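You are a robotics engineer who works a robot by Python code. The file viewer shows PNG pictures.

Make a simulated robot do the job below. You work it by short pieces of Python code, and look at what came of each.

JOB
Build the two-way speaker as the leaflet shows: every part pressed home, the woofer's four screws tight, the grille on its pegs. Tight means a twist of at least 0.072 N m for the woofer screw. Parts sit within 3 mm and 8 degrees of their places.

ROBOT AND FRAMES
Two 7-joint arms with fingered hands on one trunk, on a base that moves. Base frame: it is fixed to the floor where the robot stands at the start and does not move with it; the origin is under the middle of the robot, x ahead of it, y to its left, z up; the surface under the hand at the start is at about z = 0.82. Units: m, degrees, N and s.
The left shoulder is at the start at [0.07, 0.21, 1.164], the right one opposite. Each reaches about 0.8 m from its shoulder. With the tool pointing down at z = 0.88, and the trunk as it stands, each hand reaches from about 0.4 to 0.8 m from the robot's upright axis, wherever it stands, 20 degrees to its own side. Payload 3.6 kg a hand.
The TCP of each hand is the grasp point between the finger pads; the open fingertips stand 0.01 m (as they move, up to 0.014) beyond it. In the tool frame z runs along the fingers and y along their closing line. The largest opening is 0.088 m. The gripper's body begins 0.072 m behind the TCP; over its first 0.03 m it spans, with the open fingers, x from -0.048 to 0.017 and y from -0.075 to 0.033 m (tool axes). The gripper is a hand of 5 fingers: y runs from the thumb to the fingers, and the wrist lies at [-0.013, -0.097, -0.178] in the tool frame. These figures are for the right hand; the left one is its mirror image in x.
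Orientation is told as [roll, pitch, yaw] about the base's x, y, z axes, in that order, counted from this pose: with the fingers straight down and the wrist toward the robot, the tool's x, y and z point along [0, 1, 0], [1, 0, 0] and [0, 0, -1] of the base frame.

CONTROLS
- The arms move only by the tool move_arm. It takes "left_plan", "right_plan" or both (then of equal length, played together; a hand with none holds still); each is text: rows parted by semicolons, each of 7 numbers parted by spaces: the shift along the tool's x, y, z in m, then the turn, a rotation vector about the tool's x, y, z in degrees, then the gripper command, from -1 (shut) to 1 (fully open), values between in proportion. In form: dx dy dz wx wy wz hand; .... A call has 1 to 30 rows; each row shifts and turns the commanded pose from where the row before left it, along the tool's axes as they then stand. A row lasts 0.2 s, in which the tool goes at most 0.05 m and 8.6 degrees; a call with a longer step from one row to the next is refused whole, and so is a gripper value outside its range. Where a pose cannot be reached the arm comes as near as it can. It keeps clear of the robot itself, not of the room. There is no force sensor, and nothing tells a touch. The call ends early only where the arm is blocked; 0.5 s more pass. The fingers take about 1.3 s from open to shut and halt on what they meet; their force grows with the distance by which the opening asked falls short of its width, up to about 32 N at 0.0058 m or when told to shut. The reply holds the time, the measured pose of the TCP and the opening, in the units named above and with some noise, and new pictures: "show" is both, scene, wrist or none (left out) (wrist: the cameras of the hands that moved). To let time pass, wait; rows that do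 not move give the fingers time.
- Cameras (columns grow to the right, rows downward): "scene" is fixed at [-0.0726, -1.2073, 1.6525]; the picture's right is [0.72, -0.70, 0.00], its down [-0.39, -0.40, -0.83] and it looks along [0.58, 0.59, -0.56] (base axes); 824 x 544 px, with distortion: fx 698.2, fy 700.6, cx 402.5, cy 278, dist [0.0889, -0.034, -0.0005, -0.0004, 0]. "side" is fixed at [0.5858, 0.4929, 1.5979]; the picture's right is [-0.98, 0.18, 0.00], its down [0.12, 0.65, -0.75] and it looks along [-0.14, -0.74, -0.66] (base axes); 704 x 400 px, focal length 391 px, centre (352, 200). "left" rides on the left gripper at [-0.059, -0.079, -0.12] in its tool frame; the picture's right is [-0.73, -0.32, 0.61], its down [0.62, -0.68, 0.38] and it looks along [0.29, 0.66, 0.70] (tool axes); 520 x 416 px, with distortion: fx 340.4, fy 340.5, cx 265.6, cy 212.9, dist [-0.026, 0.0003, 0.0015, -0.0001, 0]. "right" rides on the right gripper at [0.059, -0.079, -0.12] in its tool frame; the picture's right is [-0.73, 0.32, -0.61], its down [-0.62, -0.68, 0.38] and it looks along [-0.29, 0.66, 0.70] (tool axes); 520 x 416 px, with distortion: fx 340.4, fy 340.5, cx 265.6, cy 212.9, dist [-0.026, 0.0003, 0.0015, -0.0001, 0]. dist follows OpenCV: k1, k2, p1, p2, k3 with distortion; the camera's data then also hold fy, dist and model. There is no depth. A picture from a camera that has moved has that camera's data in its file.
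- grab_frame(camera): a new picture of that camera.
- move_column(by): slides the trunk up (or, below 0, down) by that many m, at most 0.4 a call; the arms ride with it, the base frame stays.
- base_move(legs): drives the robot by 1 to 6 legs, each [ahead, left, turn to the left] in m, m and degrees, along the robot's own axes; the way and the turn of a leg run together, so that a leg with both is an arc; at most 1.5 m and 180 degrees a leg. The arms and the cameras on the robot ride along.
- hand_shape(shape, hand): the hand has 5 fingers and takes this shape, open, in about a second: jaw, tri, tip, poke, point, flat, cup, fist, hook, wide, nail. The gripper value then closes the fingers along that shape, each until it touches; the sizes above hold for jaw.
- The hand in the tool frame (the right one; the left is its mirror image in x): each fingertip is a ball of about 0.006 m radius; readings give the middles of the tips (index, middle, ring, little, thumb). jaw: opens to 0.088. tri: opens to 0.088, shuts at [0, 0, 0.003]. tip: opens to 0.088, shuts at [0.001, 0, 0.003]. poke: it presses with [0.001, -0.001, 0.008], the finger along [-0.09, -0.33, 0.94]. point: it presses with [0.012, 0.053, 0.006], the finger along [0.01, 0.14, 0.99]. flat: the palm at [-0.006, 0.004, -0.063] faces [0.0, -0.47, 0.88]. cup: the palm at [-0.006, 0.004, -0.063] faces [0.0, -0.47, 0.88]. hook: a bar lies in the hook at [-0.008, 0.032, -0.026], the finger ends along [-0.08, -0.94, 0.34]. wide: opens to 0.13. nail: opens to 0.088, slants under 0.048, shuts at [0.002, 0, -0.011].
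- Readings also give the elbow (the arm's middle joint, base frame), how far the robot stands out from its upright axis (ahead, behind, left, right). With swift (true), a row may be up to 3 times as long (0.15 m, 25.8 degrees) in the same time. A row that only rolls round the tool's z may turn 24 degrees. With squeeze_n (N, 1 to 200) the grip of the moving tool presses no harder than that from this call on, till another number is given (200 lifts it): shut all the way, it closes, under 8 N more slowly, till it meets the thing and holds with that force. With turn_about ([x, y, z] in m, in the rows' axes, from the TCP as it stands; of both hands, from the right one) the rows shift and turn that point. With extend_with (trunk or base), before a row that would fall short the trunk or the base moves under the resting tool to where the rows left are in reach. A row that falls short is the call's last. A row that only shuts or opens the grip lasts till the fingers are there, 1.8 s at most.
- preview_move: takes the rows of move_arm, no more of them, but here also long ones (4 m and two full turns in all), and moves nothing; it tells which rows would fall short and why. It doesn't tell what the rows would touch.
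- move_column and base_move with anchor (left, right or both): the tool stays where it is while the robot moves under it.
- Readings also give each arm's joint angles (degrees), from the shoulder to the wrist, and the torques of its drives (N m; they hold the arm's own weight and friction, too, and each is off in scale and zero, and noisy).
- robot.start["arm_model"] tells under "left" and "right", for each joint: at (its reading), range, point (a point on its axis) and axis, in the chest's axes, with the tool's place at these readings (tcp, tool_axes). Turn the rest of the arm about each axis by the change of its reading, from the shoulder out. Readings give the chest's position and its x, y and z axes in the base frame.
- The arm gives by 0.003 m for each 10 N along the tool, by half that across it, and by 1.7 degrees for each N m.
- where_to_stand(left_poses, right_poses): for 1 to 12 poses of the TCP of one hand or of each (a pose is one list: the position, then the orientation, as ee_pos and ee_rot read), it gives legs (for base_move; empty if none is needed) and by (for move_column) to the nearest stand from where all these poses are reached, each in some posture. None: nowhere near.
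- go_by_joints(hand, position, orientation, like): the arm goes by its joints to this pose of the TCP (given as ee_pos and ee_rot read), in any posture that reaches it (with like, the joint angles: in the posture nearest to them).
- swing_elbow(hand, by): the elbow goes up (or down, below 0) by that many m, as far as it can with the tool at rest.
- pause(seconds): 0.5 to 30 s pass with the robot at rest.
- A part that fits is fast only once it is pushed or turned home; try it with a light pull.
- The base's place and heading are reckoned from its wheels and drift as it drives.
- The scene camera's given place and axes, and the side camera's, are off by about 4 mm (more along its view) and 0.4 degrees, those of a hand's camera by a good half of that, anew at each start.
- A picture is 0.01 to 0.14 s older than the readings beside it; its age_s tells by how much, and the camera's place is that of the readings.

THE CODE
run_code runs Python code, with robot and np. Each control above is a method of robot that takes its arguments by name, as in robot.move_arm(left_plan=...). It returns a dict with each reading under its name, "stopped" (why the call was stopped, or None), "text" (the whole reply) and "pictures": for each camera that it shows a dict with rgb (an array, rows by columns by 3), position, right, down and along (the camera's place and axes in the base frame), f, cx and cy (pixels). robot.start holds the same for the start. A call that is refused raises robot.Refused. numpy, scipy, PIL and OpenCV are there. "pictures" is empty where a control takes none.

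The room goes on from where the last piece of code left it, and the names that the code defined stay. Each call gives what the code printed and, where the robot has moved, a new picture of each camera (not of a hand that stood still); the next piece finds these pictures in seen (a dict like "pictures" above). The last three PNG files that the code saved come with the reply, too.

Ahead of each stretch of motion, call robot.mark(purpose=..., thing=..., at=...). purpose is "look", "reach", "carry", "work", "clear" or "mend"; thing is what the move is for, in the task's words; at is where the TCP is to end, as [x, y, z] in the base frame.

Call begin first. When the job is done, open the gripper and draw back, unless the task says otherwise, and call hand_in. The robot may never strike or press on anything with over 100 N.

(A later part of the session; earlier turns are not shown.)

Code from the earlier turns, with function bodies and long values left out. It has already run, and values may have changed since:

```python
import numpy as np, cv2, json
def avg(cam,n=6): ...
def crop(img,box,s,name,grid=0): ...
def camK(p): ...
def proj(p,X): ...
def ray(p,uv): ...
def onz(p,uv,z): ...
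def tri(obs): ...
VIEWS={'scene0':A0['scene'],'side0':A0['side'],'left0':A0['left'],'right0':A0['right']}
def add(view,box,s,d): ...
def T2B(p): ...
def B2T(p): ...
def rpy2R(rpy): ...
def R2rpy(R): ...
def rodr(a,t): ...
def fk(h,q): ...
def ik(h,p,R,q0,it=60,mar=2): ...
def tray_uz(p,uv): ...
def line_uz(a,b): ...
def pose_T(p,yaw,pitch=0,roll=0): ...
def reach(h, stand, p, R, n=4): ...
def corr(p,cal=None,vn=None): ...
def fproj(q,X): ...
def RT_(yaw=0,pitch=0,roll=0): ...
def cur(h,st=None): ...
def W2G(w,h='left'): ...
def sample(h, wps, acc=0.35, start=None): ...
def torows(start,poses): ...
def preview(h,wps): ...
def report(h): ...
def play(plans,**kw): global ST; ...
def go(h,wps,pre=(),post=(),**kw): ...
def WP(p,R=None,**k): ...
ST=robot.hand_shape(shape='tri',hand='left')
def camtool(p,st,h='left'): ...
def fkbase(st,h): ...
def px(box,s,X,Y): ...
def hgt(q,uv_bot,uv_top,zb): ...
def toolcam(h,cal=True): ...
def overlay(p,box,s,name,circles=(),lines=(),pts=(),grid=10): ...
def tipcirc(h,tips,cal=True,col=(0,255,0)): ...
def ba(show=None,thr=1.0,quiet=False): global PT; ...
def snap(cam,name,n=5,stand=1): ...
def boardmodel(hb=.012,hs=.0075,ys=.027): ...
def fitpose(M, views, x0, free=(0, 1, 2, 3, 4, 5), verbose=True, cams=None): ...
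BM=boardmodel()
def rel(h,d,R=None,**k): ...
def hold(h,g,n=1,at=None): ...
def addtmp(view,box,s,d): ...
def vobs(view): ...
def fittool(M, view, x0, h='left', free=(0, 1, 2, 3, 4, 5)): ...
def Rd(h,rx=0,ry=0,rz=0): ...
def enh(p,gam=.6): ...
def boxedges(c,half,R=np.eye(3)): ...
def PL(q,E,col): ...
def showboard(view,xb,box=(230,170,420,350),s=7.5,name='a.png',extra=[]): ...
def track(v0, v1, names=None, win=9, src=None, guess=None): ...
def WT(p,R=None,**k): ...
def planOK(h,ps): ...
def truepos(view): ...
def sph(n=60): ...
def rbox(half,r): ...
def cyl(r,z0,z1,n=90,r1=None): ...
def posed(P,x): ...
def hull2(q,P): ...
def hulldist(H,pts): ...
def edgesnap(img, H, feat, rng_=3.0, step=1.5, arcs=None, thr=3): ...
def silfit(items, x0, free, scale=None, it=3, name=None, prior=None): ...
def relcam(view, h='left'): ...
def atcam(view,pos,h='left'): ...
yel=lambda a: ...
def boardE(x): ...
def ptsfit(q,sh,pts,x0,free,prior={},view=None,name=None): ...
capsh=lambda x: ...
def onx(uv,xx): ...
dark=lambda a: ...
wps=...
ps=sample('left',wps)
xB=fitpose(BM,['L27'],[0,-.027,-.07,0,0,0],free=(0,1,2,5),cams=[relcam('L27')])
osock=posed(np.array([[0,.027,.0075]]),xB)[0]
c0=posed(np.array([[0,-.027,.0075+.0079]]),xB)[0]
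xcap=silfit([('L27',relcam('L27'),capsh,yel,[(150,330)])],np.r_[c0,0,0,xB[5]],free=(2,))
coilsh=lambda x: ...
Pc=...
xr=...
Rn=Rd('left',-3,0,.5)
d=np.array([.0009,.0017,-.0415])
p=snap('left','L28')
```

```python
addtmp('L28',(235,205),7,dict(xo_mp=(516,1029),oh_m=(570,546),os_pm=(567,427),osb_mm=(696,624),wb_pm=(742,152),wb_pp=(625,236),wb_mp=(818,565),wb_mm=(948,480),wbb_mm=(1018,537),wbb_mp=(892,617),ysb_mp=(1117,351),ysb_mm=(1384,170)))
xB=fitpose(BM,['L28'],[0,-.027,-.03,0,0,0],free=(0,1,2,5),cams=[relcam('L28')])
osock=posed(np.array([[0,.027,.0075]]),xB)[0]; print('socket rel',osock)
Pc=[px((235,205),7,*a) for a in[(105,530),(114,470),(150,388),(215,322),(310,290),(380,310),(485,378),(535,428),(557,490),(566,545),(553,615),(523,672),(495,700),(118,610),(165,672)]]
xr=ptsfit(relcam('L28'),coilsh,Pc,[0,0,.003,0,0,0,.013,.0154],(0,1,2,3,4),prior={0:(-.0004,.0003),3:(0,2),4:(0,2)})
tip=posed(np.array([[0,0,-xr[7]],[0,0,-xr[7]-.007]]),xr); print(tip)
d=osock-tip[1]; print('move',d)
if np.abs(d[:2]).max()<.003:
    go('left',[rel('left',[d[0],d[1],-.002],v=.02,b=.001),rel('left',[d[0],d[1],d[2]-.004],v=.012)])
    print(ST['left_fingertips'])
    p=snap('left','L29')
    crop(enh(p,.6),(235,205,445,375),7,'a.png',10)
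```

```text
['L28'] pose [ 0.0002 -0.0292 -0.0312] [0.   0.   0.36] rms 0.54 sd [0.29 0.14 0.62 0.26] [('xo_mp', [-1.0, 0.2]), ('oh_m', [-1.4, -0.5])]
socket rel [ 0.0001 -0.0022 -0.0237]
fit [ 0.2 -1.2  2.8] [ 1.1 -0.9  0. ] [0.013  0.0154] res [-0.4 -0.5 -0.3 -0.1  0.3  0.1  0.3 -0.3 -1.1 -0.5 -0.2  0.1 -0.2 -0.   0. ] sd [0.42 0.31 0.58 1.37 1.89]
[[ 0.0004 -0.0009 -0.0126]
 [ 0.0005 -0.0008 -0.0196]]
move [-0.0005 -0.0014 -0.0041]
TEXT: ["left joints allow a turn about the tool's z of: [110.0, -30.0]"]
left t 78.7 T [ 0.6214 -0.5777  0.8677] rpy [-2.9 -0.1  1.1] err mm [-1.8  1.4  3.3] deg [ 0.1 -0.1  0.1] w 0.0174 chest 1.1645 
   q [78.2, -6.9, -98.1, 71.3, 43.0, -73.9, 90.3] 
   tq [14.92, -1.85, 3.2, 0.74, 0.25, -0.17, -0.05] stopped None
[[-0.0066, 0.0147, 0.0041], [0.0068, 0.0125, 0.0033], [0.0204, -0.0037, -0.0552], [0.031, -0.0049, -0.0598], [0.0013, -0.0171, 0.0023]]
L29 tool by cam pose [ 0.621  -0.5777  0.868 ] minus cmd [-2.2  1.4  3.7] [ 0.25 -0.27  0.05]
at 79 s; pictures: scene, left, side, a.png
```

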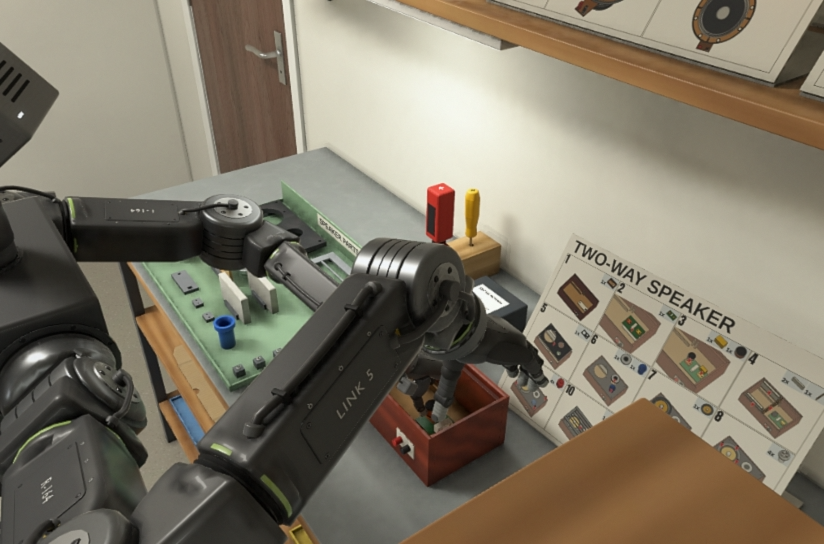

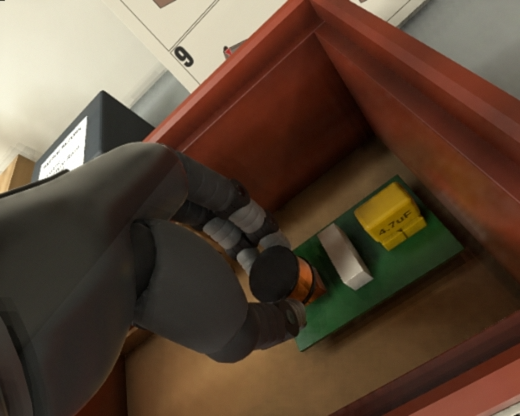

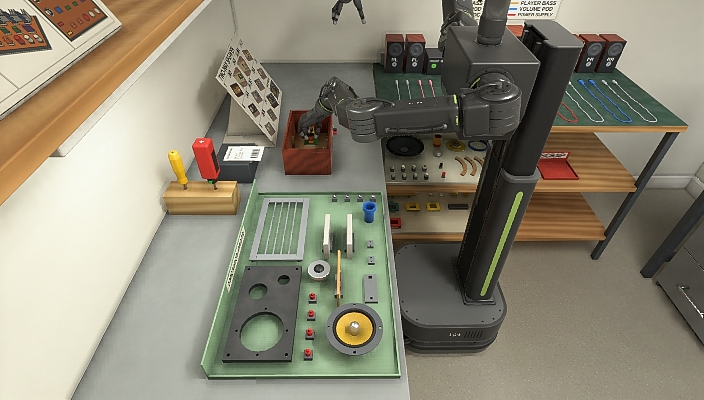

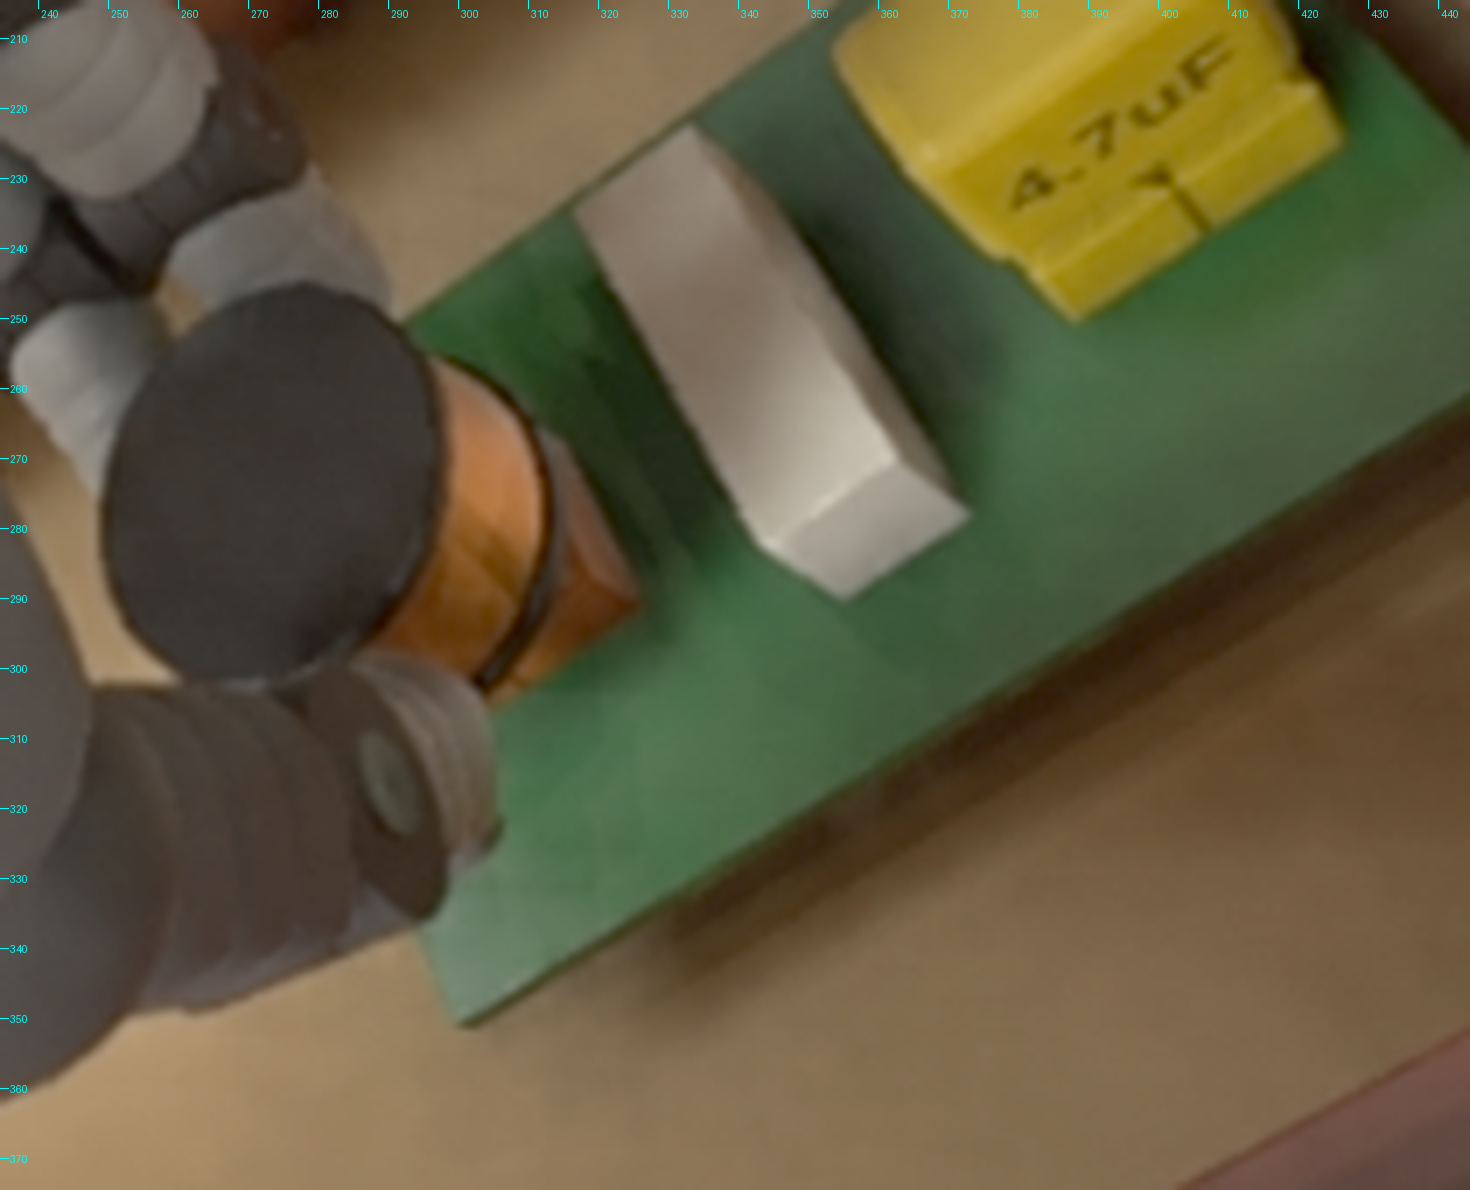

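```python
addtmp('L29',(235,205),7,dict(xo_mp=(459,1022),osb_mm=(643,606),wb_pm=(693,119),wb_pp=(572,208),wb_mp=(764,544),wb_mm=(897,460),wbb_mm=(973,517),wbb_mp=(843,601),ysb_mp=(1075,326),ysb_mm=(1347,141)))
xB=fitpose(BM,['L29'],[0,-.027,-.03,0,0,0.6],free=(0,1,2),cams=[relcam('L29')])
osock=posed(np.array([[0,.027,.0075]]),xB)[0]; print('socket rel',osock)
Pc=[px((235,205),7,*a) for a in[(100,525),(110,462),(146,380),(212,313),(308,281),(380,304),(485,372),(533,422),(557,485),(566,540),(553,608),(520,665),(492,693),(113,605),(162,668)]]
xr=ptsfit(relcam('L29'),coilsh,Pc,[0,0,.003,0,0,0,.013,.0154],(0,1,2,3,4),prior={0:(-.0003,.0003),3:(0,2),4:(0,2)})
tip=posed(np.array([[0,0,-xr[7]],[0,0,-xr[7]-.006]]),xr); print(tip)
if np.abs((osock-tip[1])[:2]).max()<.001:
    robot.mark(purpose='work',thing='coil (press it home)',at=T2B([.621,-.578,.861]).round(3).tolist())
    go('left',[rel('left',[0,0,-.0095],v=.012)],squeeze_n=16)
    print(ST['left_fingertips'])
    p=snap('left','L30')
    crop(enh(p,.6),(225,200,435,370),7,'a.png',10)
```

```text
['L29'] pose [ 0.0002 -0.0283 -0.0246] [0.  0.  0.6] rms 0.6 sd [0.42 0.19 0.88] [('xo_mp', [-1.1, 0.8]), ('wb_pm', [0.1, 1.0])]
socket rel [-0.0001 -0.0013 -0.0171]
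fit [ 0.1 -1.6  4. ] [ 0.7 -0.6  0. ] [0.013  0.0154] res [-0.4 -0.6 -0.3 -0.1  0.4  0.1  0.3 -0.5 -0.9 -0.2  0.1 -0.1 -0.4  0.   0.1] sd [0.36 0.28 0.55 1.31 1.77]
[[ 0.0003 -0.0014 -0.0114]
 [ 0.0003 -0.0013 -0.0174]]
TEXT: ["left joints allow a turn about the tool's z of: [110.0, -30.0]"]
left t 79.9 T [ 0.6209 -0.5754  0.8597] rpy [-2.9 -0.2  1.1] err mm [-2.3  3.8  4.8] deg [ 0.1 -0.2  0.1] w 0.0182 chest 1.1649 
   q [77.4, -7.2, -98.3, 70.2, 42.4, -73.3, 90.3] 
   tq [11.11, -3.84, 1.75, 0.98, 0.63, 0.68, 0.05] stopped None
[[-0.0084, 0.0141, 0.0032], [0.0068, 0.0125, 0.0033], [0.0204, -0.0037, -0.0552], [0.031, -0.0049, -0.0598], [0.0008, -0.0163, 0.0018]]
L30 tool by cam pose [ 0.6203 -0.5769  0.8599] minus cmd [-2.9  2.3  5. ] [ 0.18 -0.13  0.21]
at 80 s; pictures: scene, left, side, a.png
```

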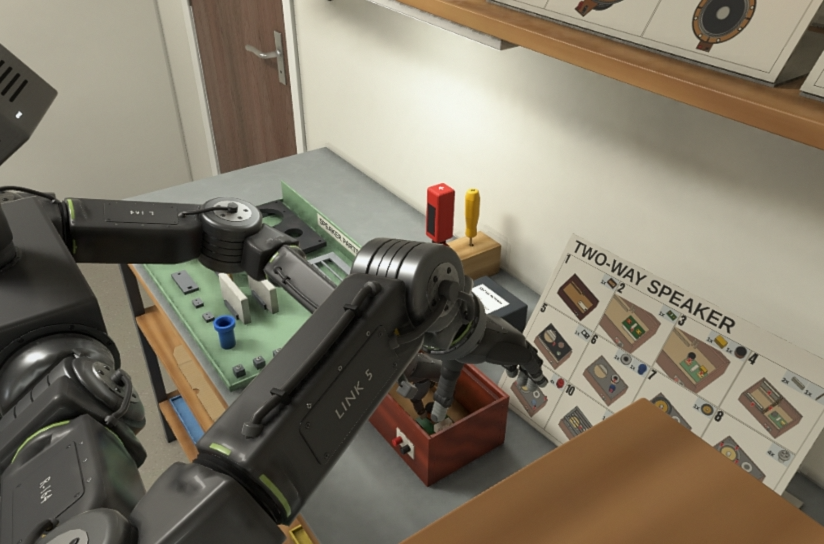

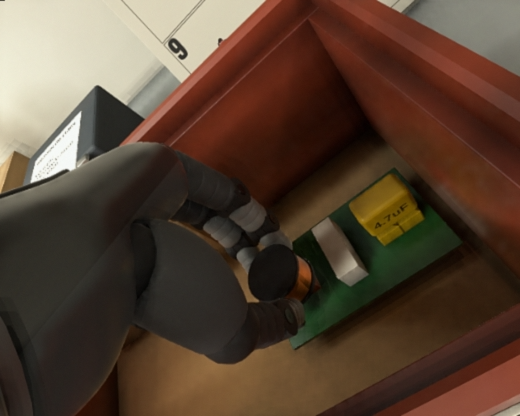

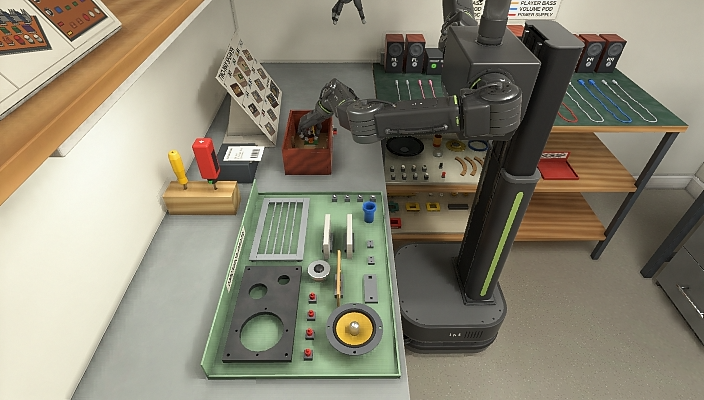

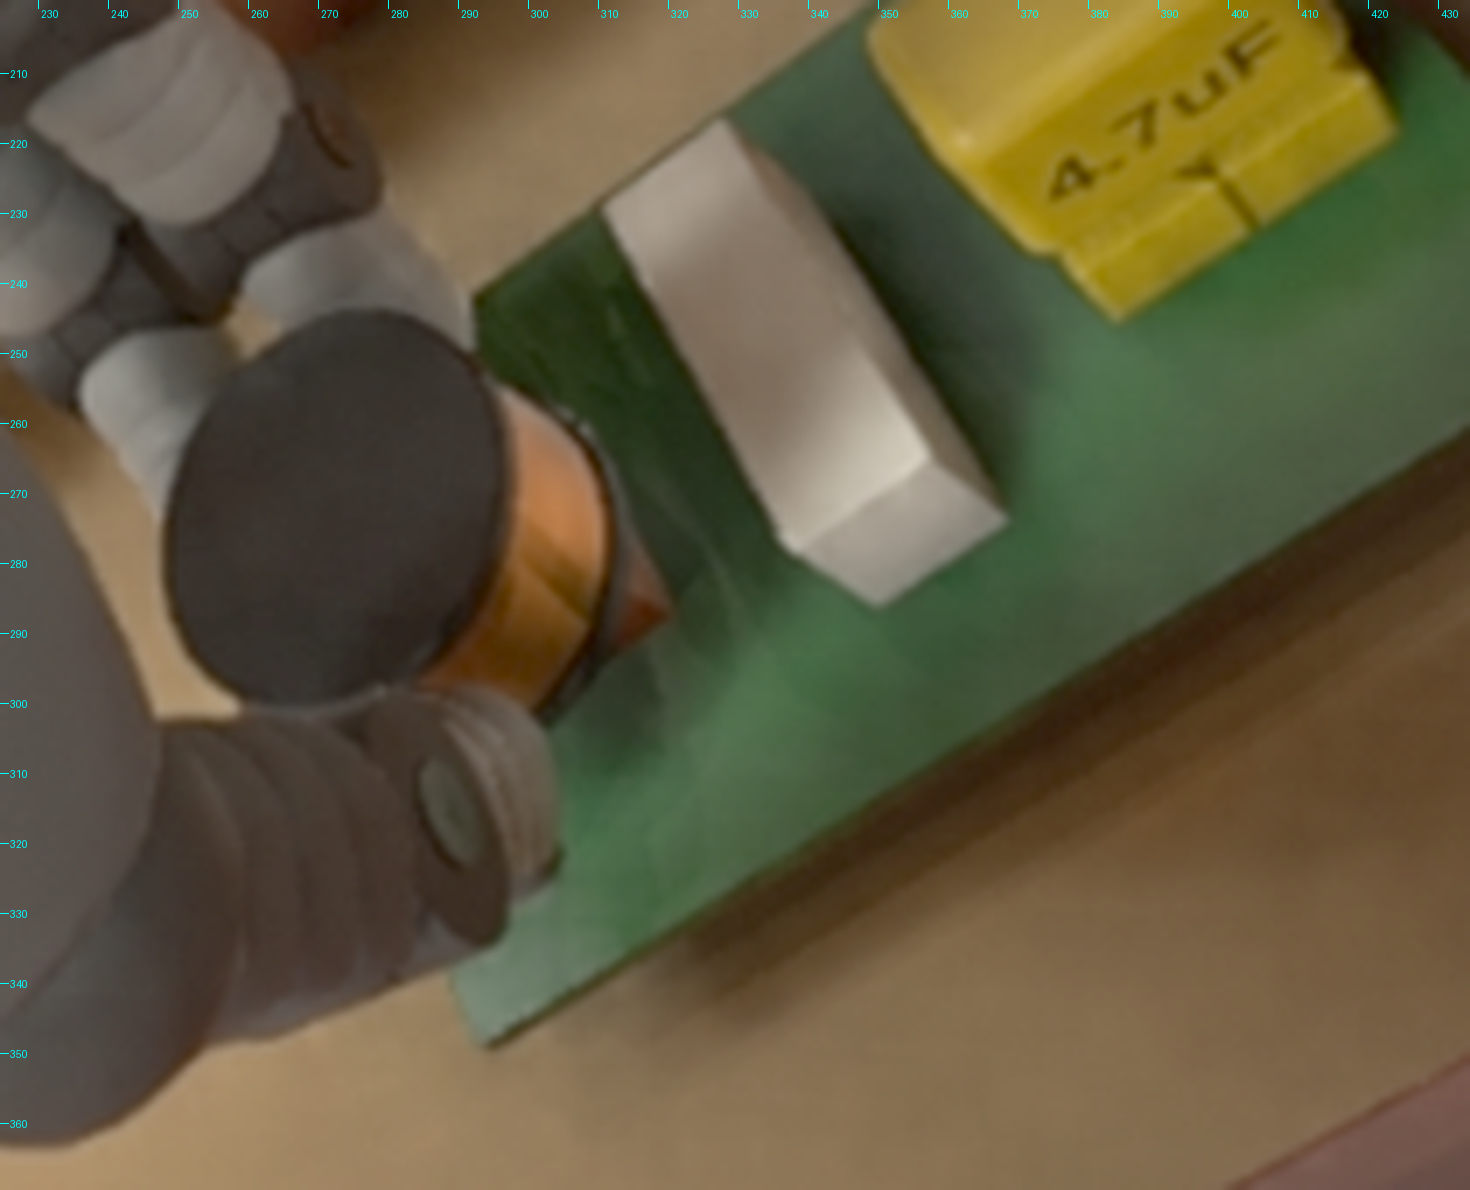

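```python
addtmp('L30',(225,200),7,dict(xo_mp=(481,1045),osb_mm=(676,616),wb_pm=(722,116),wb_pp=(599,207),wb_mp=(787,549),wb_mm=(930,461),wbb_mm=(1012,520),wbb_mp=(877,608),ysb_mp=(1117,325),ysb_mm=(1399,129)))
xB=fitpose(BM,['L30'],[0,-.027,-.02,0,0,0.6],free=(0,1,2),cams=[relcam('L30')])
osock=posed(np.array([[0,.027,.0075]]),xB)[0]; print('socket rel',osock)
Pc=[px((225,200),7,*a) for a in[(163,555),(172,490),(208,405),(275,340),(372,307),(440,330),(545,405),(595,455),(620,515),(628,570),(615,640),(580,695),(552,722),(176,635),(222,692)]]
xr=ptsfit(relcam('L30'),coilsh,Pc,[0,0,.003,0,0,0,.013,.0154],(0,1,2,3,4),prior={0:(osock[0],.0002),3:(0,2),4:(0,2)})
tip=posed(np.array([[0,0,-xr[7]]]),xr); print(tip, 'gap',tip[0]-osock)
ps=sample('left',[rel('left',[0,0,-.0015],v=.012)]); ps+=[ps[-1]]
ps+=sample('left',[rel('left',[0,.0008,.0062],v=.02)],start=list(ps[-1]))
play({'left':ps})
p=snap('left','L31')
crop(enh(p,.6),(225,200,435,370),7,'a.png',10)
```

```text
['L30'] pose [-0.     -0.0286 -0.0178] [0.  0.  0.6] rms 0.62 sd [0.42 0.18 0.81] [('xo_mp', [-1.1, 0.8]), ('wb_mp', [1.3, 0.7]), ('wb_mm', [1.0, -0.4])]
socket rel [-0.0003 -0.0016 -0.0103]
fit [-0.  -2.   4.8] [ 3.7 -2.6  0. ] [0.013  0.0154] res [-0.7 -0.8 -0.2  0.   0.7 -0.2 -0.  -0.4 -0.6 -0.1  0.2 -0.3 -0.7 -0.  -0.1] sd [0.36 0.31 0.55 1.58 2.36]
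[[ 0.0007 -0.001  -0.0105]] gap [ 0.001   0.0006 -0.0003]
TEXT: ["left joints allow a turn about the tool's z of: [110.0, -30.0]"]
left t 81.2 T [ 0.6208 -0.5765  0.8614] rpy [-2.8  0.   1. ] err mm [-2.4  1.8  0.3] deg [ 0.2 -0.   0. ] w 0.0166 chest 1.1648 
   q [77.5, -6.8, -98.1, 71.0, 42.4, -73.8, 90.3] 
   tq [18.51, -2.75, 4.44, 0.98, -0.22, 0.27, 0.07] stopped None
L31 tool by cam pose [ 0.6209 -0.5776  0.861 ] minus cmd [-2.3  0.7 -0.1] [ 0.3  -0.03  0.17]
at 81 s; pictures: scene, side, a.png
```

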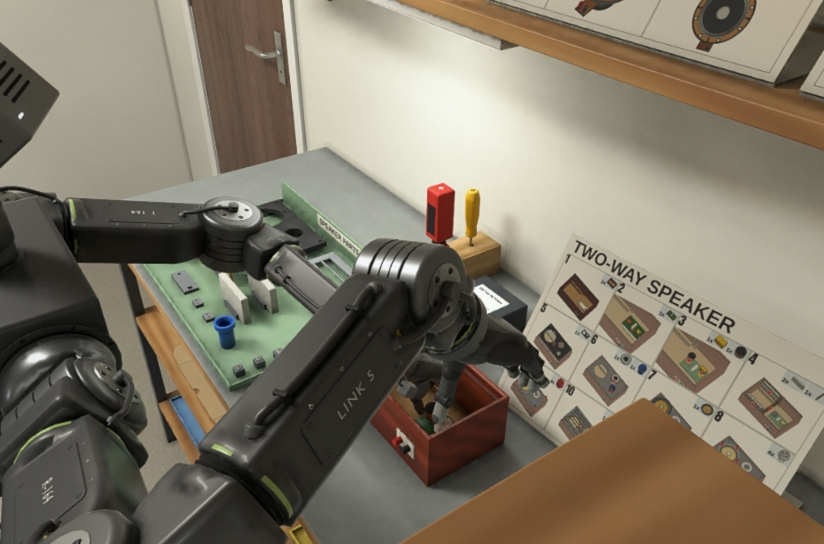

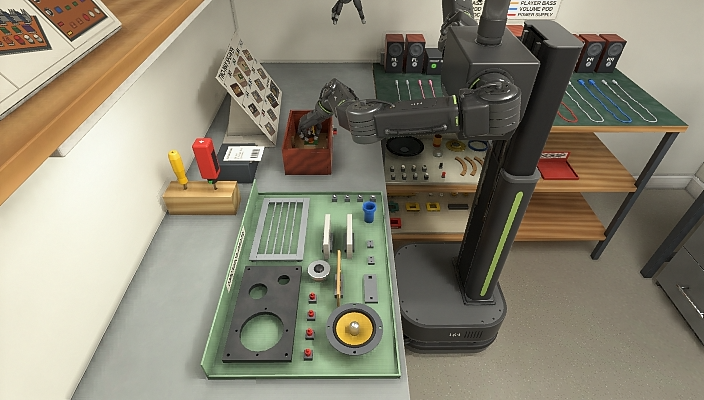

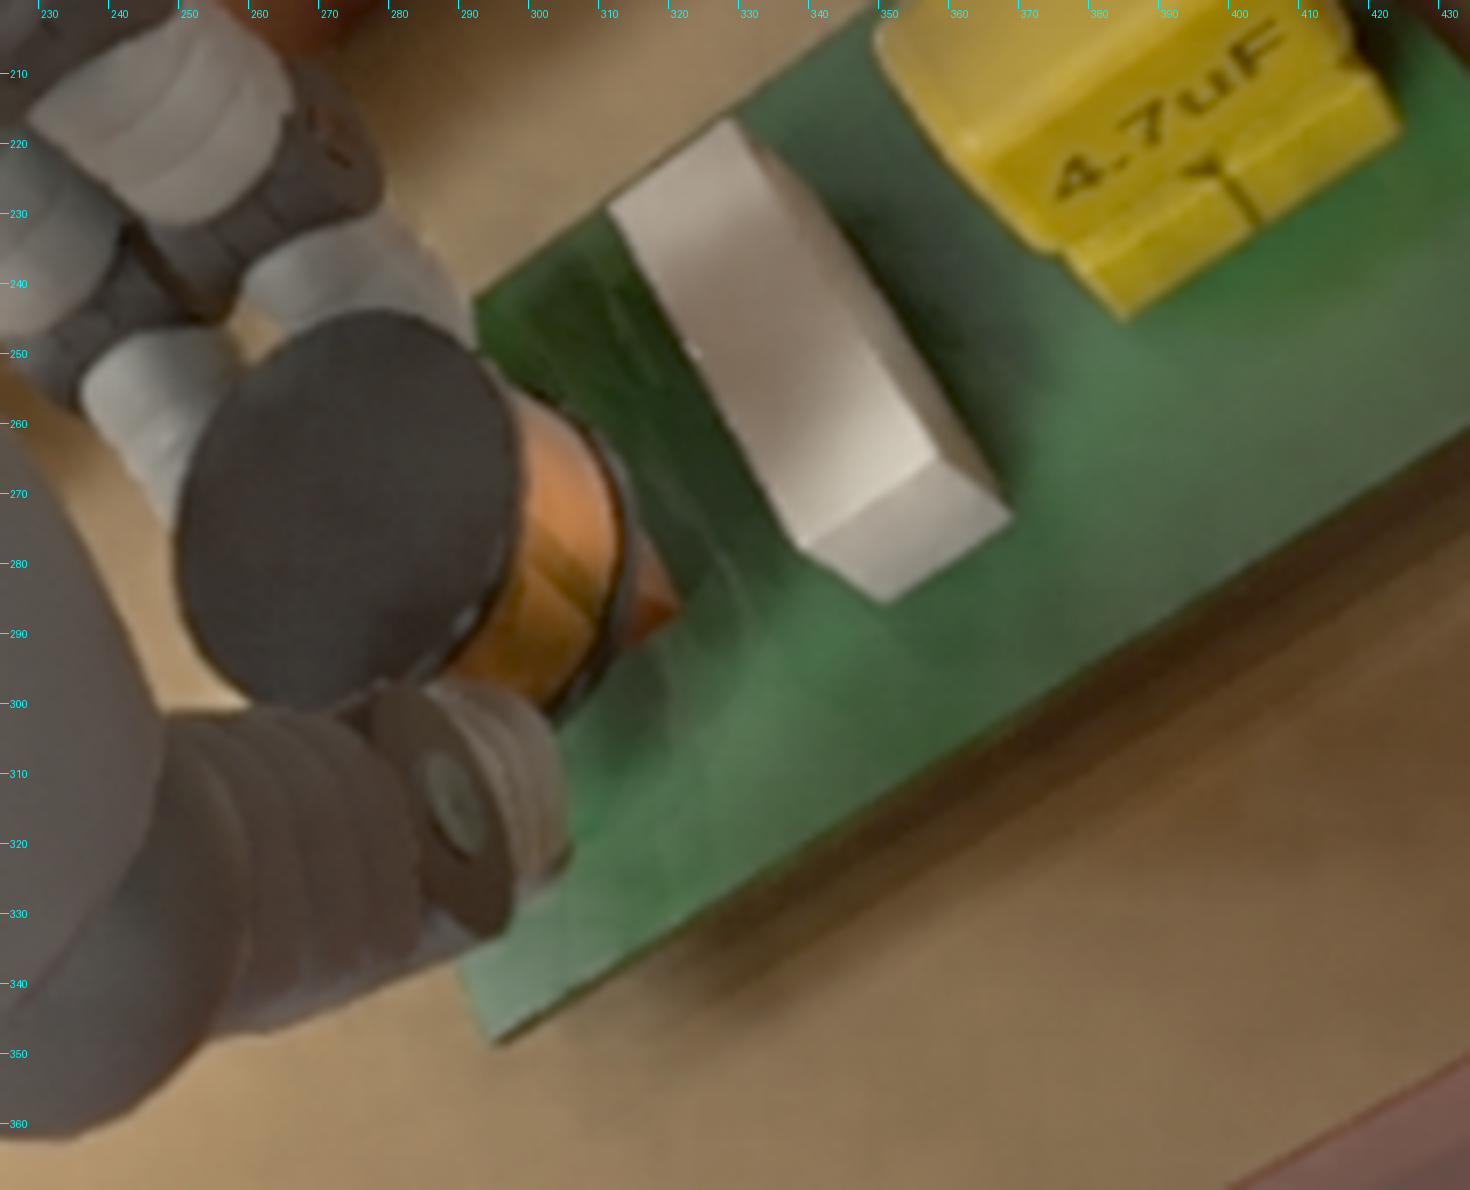

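```python
for n,p_,pt in(('pickB',[.486,-.113,.882],-13),('pickA',[.544,-.113,.882],13),('farIn',[.665,-.483,.905],-25),('nearIn',[.575,-.483,.905],25),('nearUp',[.58,-.483,.99],15),('nearPress',[.566,-.483,.89],28)):
    print(n,[(z,int(reach('left',(.079,-.428,.3,z),*pose_T(p_,0,pt),n=3)[1]*1000)) for z in(1.164,1.22,1.28,1.34)])
crop(VIEWS['L25'],(190,0,460,235),5.3,'a.png',10)
crop(VIEWS['L2'],(340,0,520,200),7,'b.png',10)
crop(enh(VIEWS['left1'],.6),(390,220,520,416),7,'c.png',10)
```

```text
pickB [(1.164, 0), (1.22, 0), (1.28, 0), (1.34, 0)]
pickA [(1.164, 0), (1.22, 0), (1.28, 0), (1.34, 0)]
farIn [(1.164, 0), (1.22, 0), (1.28, 0), (1.34, 0)]
nearIn [(1.164, 0), (1.22, 0), (1.28, 0), (1.34, 0)]
nearUp [(1.164, 0), (1.22, 0), (1.28, 0), (1.34, 0)]
nearPress [(1.164, 0), (1.22, 0), (1.28, 0), (1.34, 0)]
at 81 s; pictures: a.png, b.png, c.png
```

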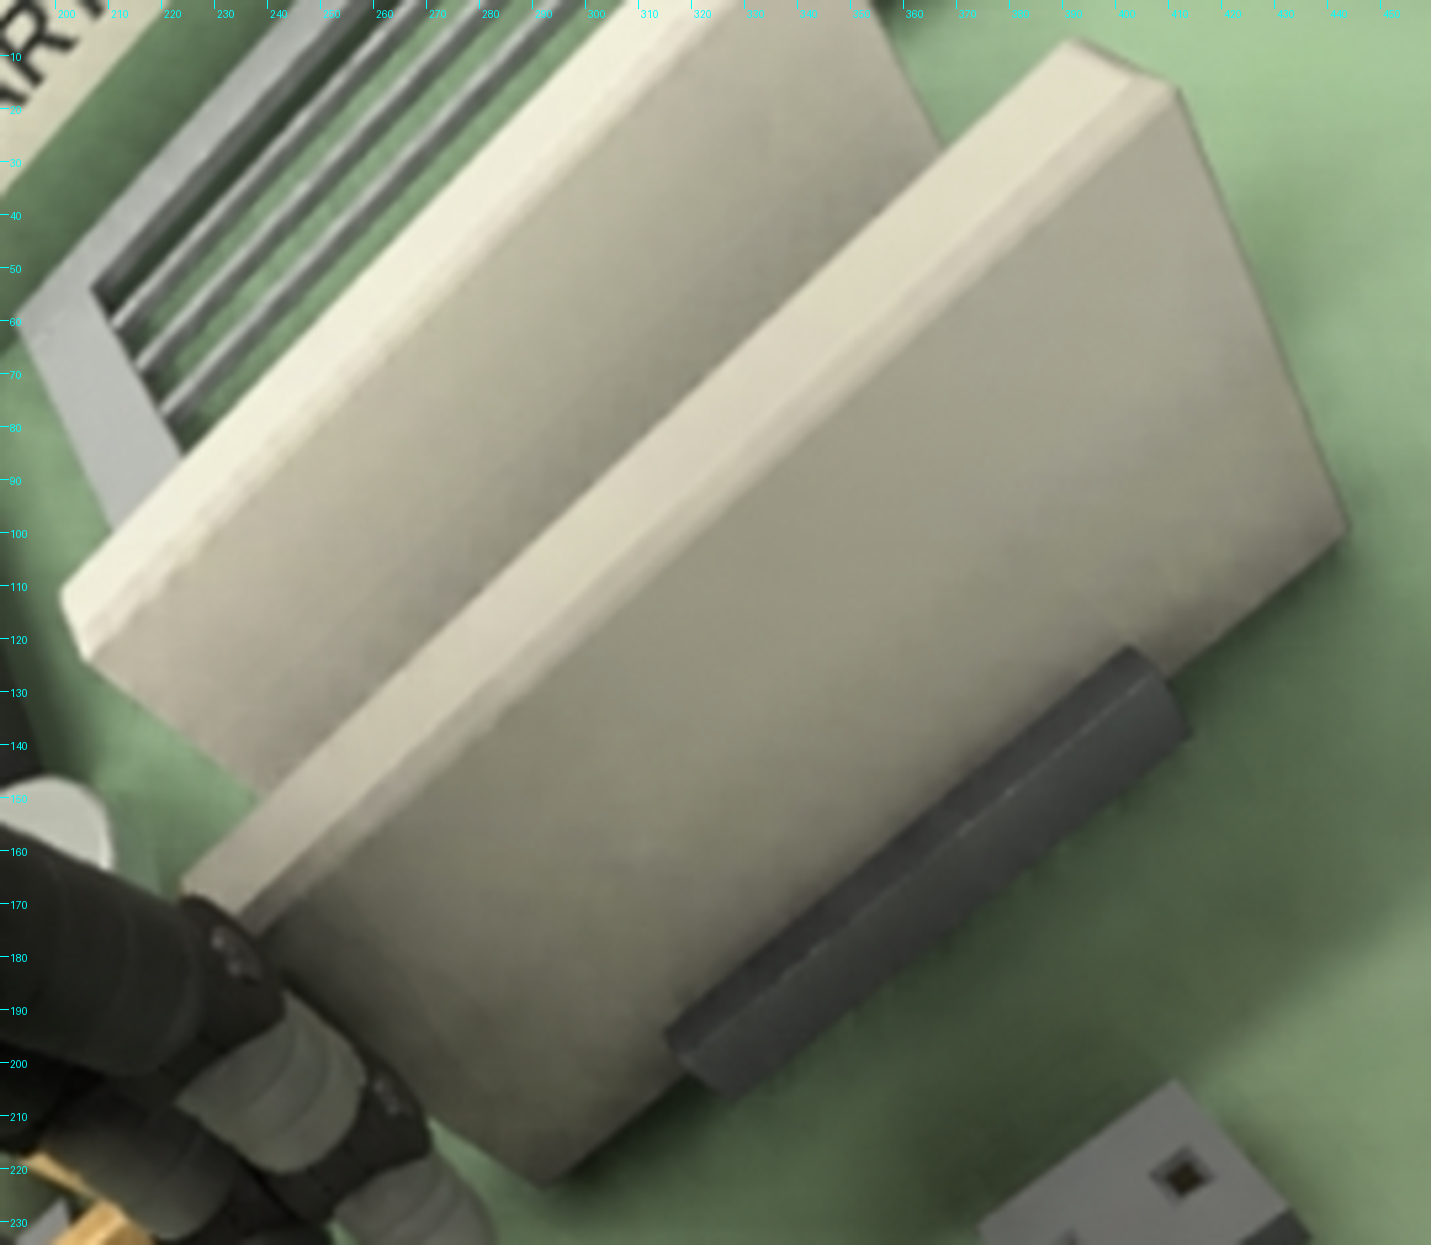

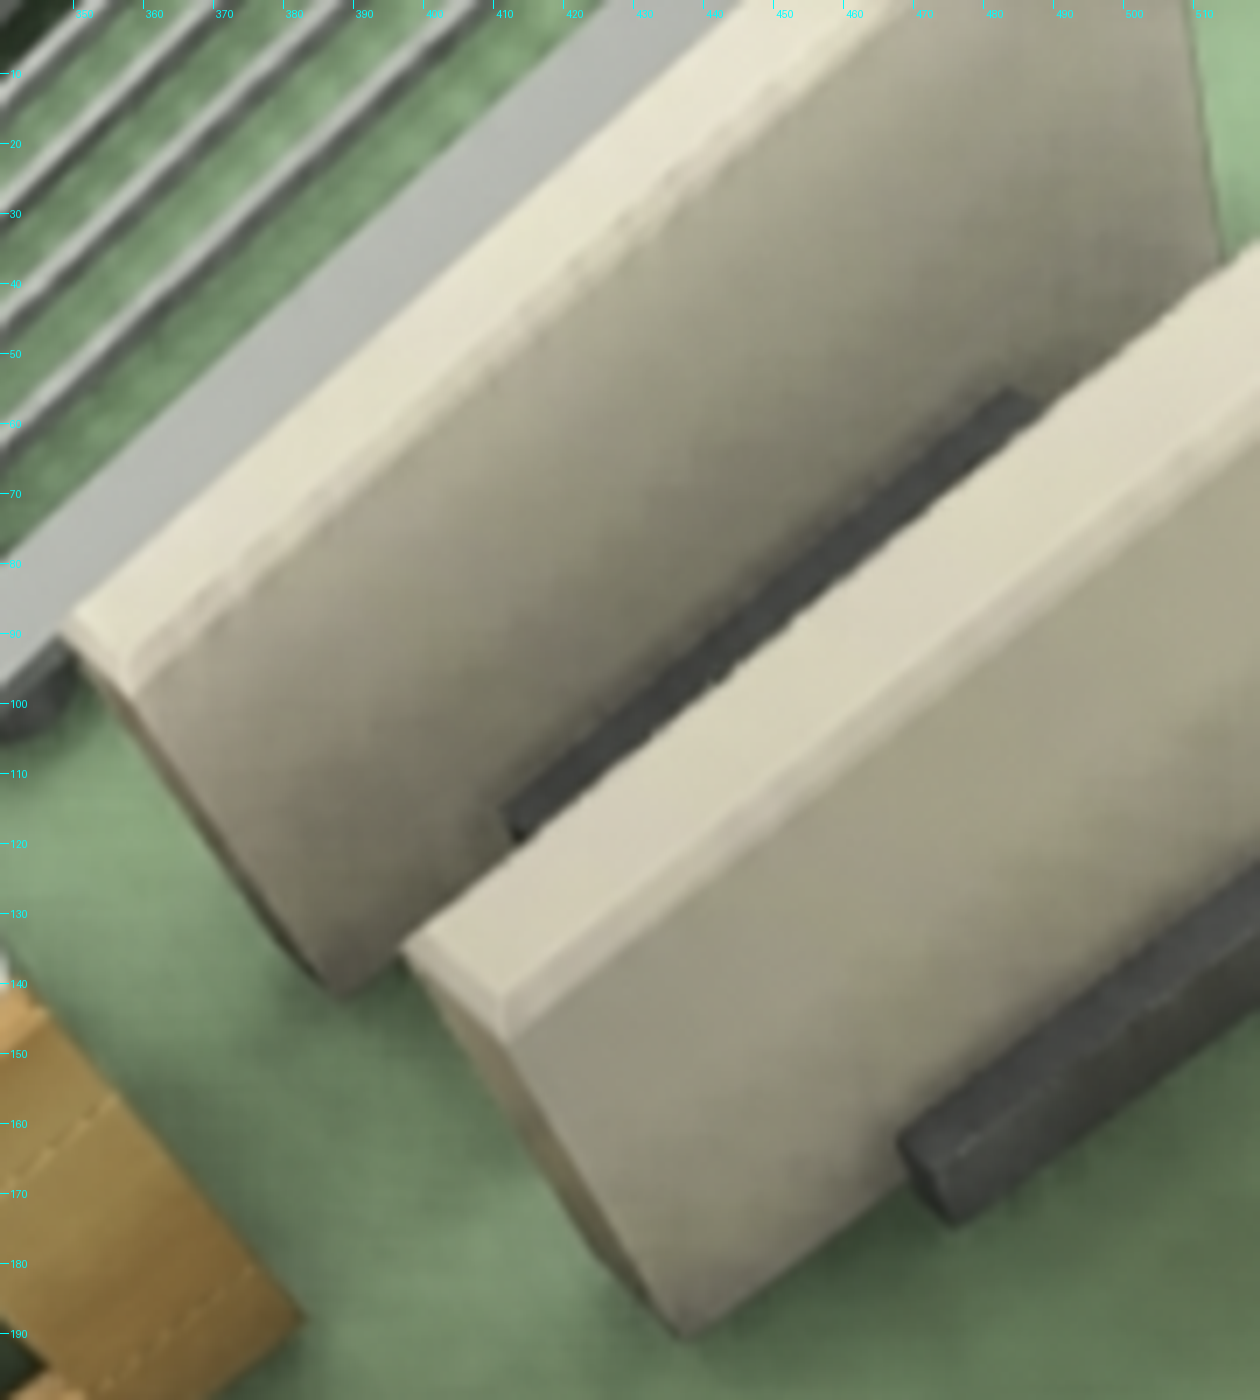

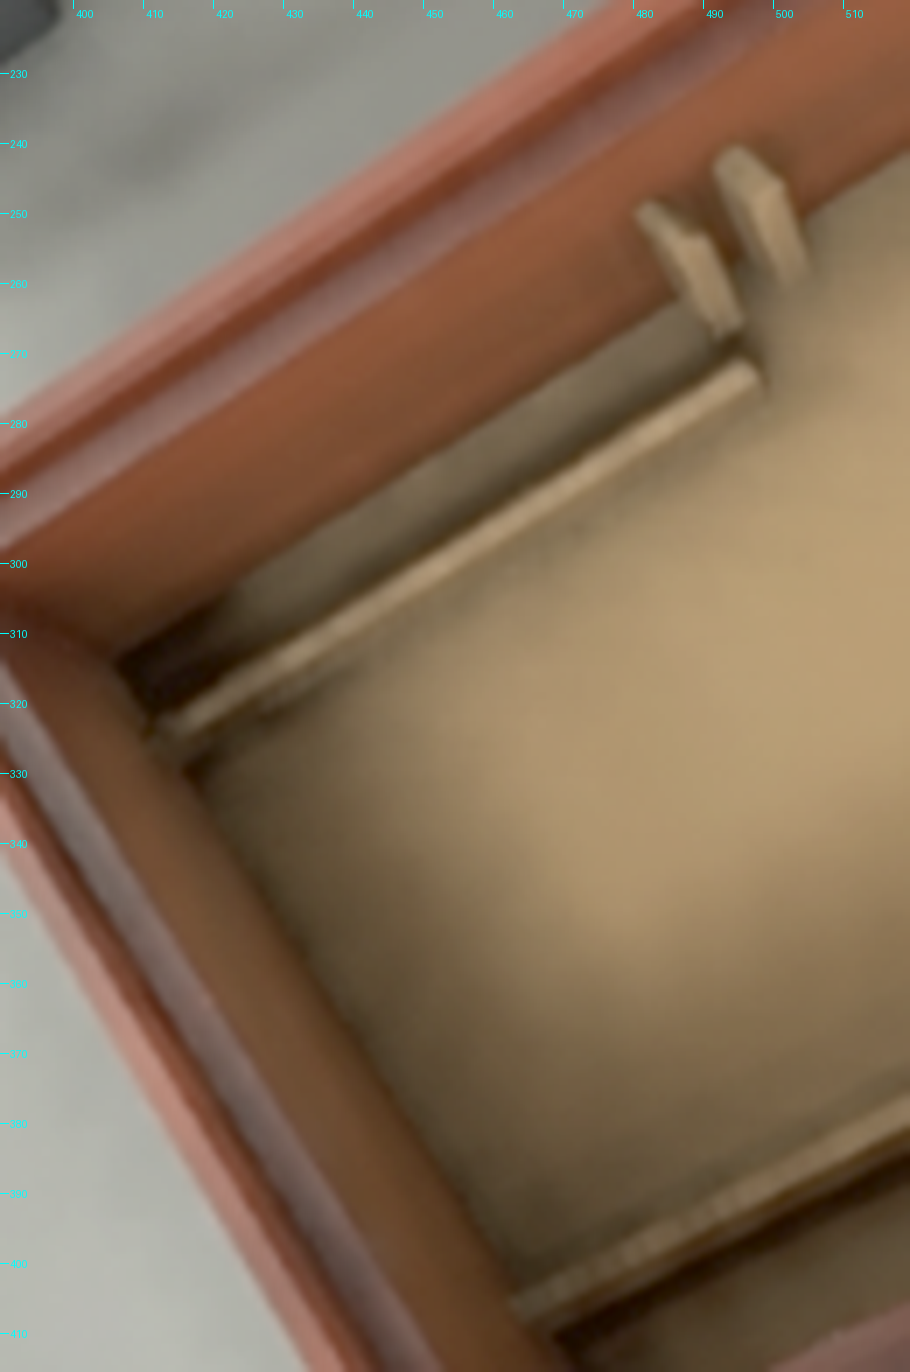

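```python
def padpts(t,L,h,c=.002,cb=.002,hb=.002):
    P=[]
    for a in(-1,1):
        for b in(-1,1):
            P+=[[a*(t/2-c),b*(L/2-c),0],[a*t/2,b*L/2,-c],[a*t/2,b*L/2,-h+hb],[a*(t/2-cb),b*(L/2-cb),-h]]
    return np.array(P)
add('L25',(190,0),5.3,dict(pB_mm=(1181,90),pBb_mm=(1352,527),pBb_mp=(541,1192),pA_mp=(89,662),pB_pp=(180,880),pB_pm=(1075,36)))
add('L2',(340,0),7,dict(pB_mp=(510,1040),pBb_mp=(684,1340),pA_mp=(131,698),pAb_mp=(341,1002),pB_pp=(400,947)))
add('L17',(150,0),5,dict(pB_mm=(980,808),pB_pm=(919,737),pA_mm=(768,547),pA_pm=(720,499),g_pp=(78,561),g_mm=(1302,150)))
add('L17',(220,160),6,dict(pBb_mm=(892,316)))
add('L25',(190,0),5.3,dict(g_pp=(14,318)))
add('scene0',(155,245),8.5,dict(pB_mm=(731,474),pBb_mm=(759,674),pA_mm=(973,389),pAb_mm=(1003,586),pB_mp=(538,256),pA_mp=(773,176)))
add('side0',(195,185),6.5,dict(pB_mp=(1021,389),pBb_mp=(1020,478),pA_mp=(869,389),pAb_mp=(873,478)))
ba(show=['pA','pB'],quiet=True)
def cabE(x,P):
    # x: centre of the rim top; P dict of sizes
    E=[]
    def rect(a,b,z): 
        c=[[a,b,z],[-a,b,z],[-a,-b,z],[a,-b,z]]; return [np.array([c[i],c[(i+1)%4]]) for i in range(4)]
    E+=rect(P['a'],P['b'],0)+rect(P['a']-P['w1'],P['b']-P['w1'],-P['ch'])+rect(P['a']-P['w1'],P['b']-P['w1'],-P['dl'])+rect(P['a']-P['w'],P['b']-P['w'],-P['dl'])+rect(P['a']-P['w'],P['b']-P['w'],-P['df'])
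    ai=P['a']-P['w']; bi=P['b']-P['w']
    for s in(-1,1):
        E+=boxedges([s*(ai-P['gap']-P['rt']/2),(bi+P['rv'])/2,-P['df']+P['rh']/2],np.array([P['rt']/2,(bi-P['rv'])/2,P['rh']/2]))
        for t in(-1,1): E+=boxedges([s*(ai-P['sl']/2),P['sv']+t*(P['sg']+P['st'])/2,-P['df']+P['sh']/2],np.array([P['sl']/2,P['st']/2,P['sh']/2]))
    return [posed(e,x) for e in E]
CP=dict(a=.075,b=.125,w1=.0062,ch=.003,dl=.011,w=.012,df=.090,gap=.015,rt=.004,rv=.007,rh=.016,sl=.010,sv=-.003,sg=.008,st=.004,sh=.05)
xcab=np.array([.6193,-.5425,.9207,0,0,.3])
overlay(enh(VIEWS['left1'],.6),(355,180,520,416),6,'a.png',lines=PL(corr(VIEWS['left1']),cabE(xcab,CP),(0,255,255)))
overlay(enh(VIEWS['scene0'],.7),(335,305,515,445),8,'b.png',lines=PL(corr(VIEWS['scene0']),cabE(xcab,CP),(0,255,255)))
overlay(enh(VIEWS['L7'],.6),(100,120,520,416),3.5,'c.png',lines=PL(corr(VIEWS['L7']),cabE(xcab,CP),(0,255,255)))
```

```text
vn L8 [-0.  -0.2  0.1] [-0.01  0.    0.  ]
 vn L17 [-0.6 -0.3  0.5] [-0.02  0.04 -0.04]
 vn L25 [ 0.4 -0.2  0.1] [-0.01 -0.06  0.02]
c_mp [ 0.5425 -0.4202  0.9216] [('side0', [-1.1, -0.2])]
pA_mm [ 0.5369 -0.1668  0.8823] []
pA_mp [ 0.5368 -0.0599  0.8818] []
pAb_mp [ 0.5366 -0.0601  0.8277] []
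pB_mm [ 0.4794 -0.1665  0.8818] []
pB_mp [ 0.4792 -0.0606  0.8815] []
pB_pm [ 0.4927 -0.1662  0.8826] []
pB_pp [ 0.4937 -0.0603  0.8818] []
pBb_mm [ 0.4789 -0.1664  0.8274] []
pBb_mp [ 0.4788 -0.0601  0.8275] []
rib0 [ 0.6665 -0.4294  0.846 ] [('scene0', [1.3, -0.1])]
at 81 s; pictures: a.png, b.png, c.png
```

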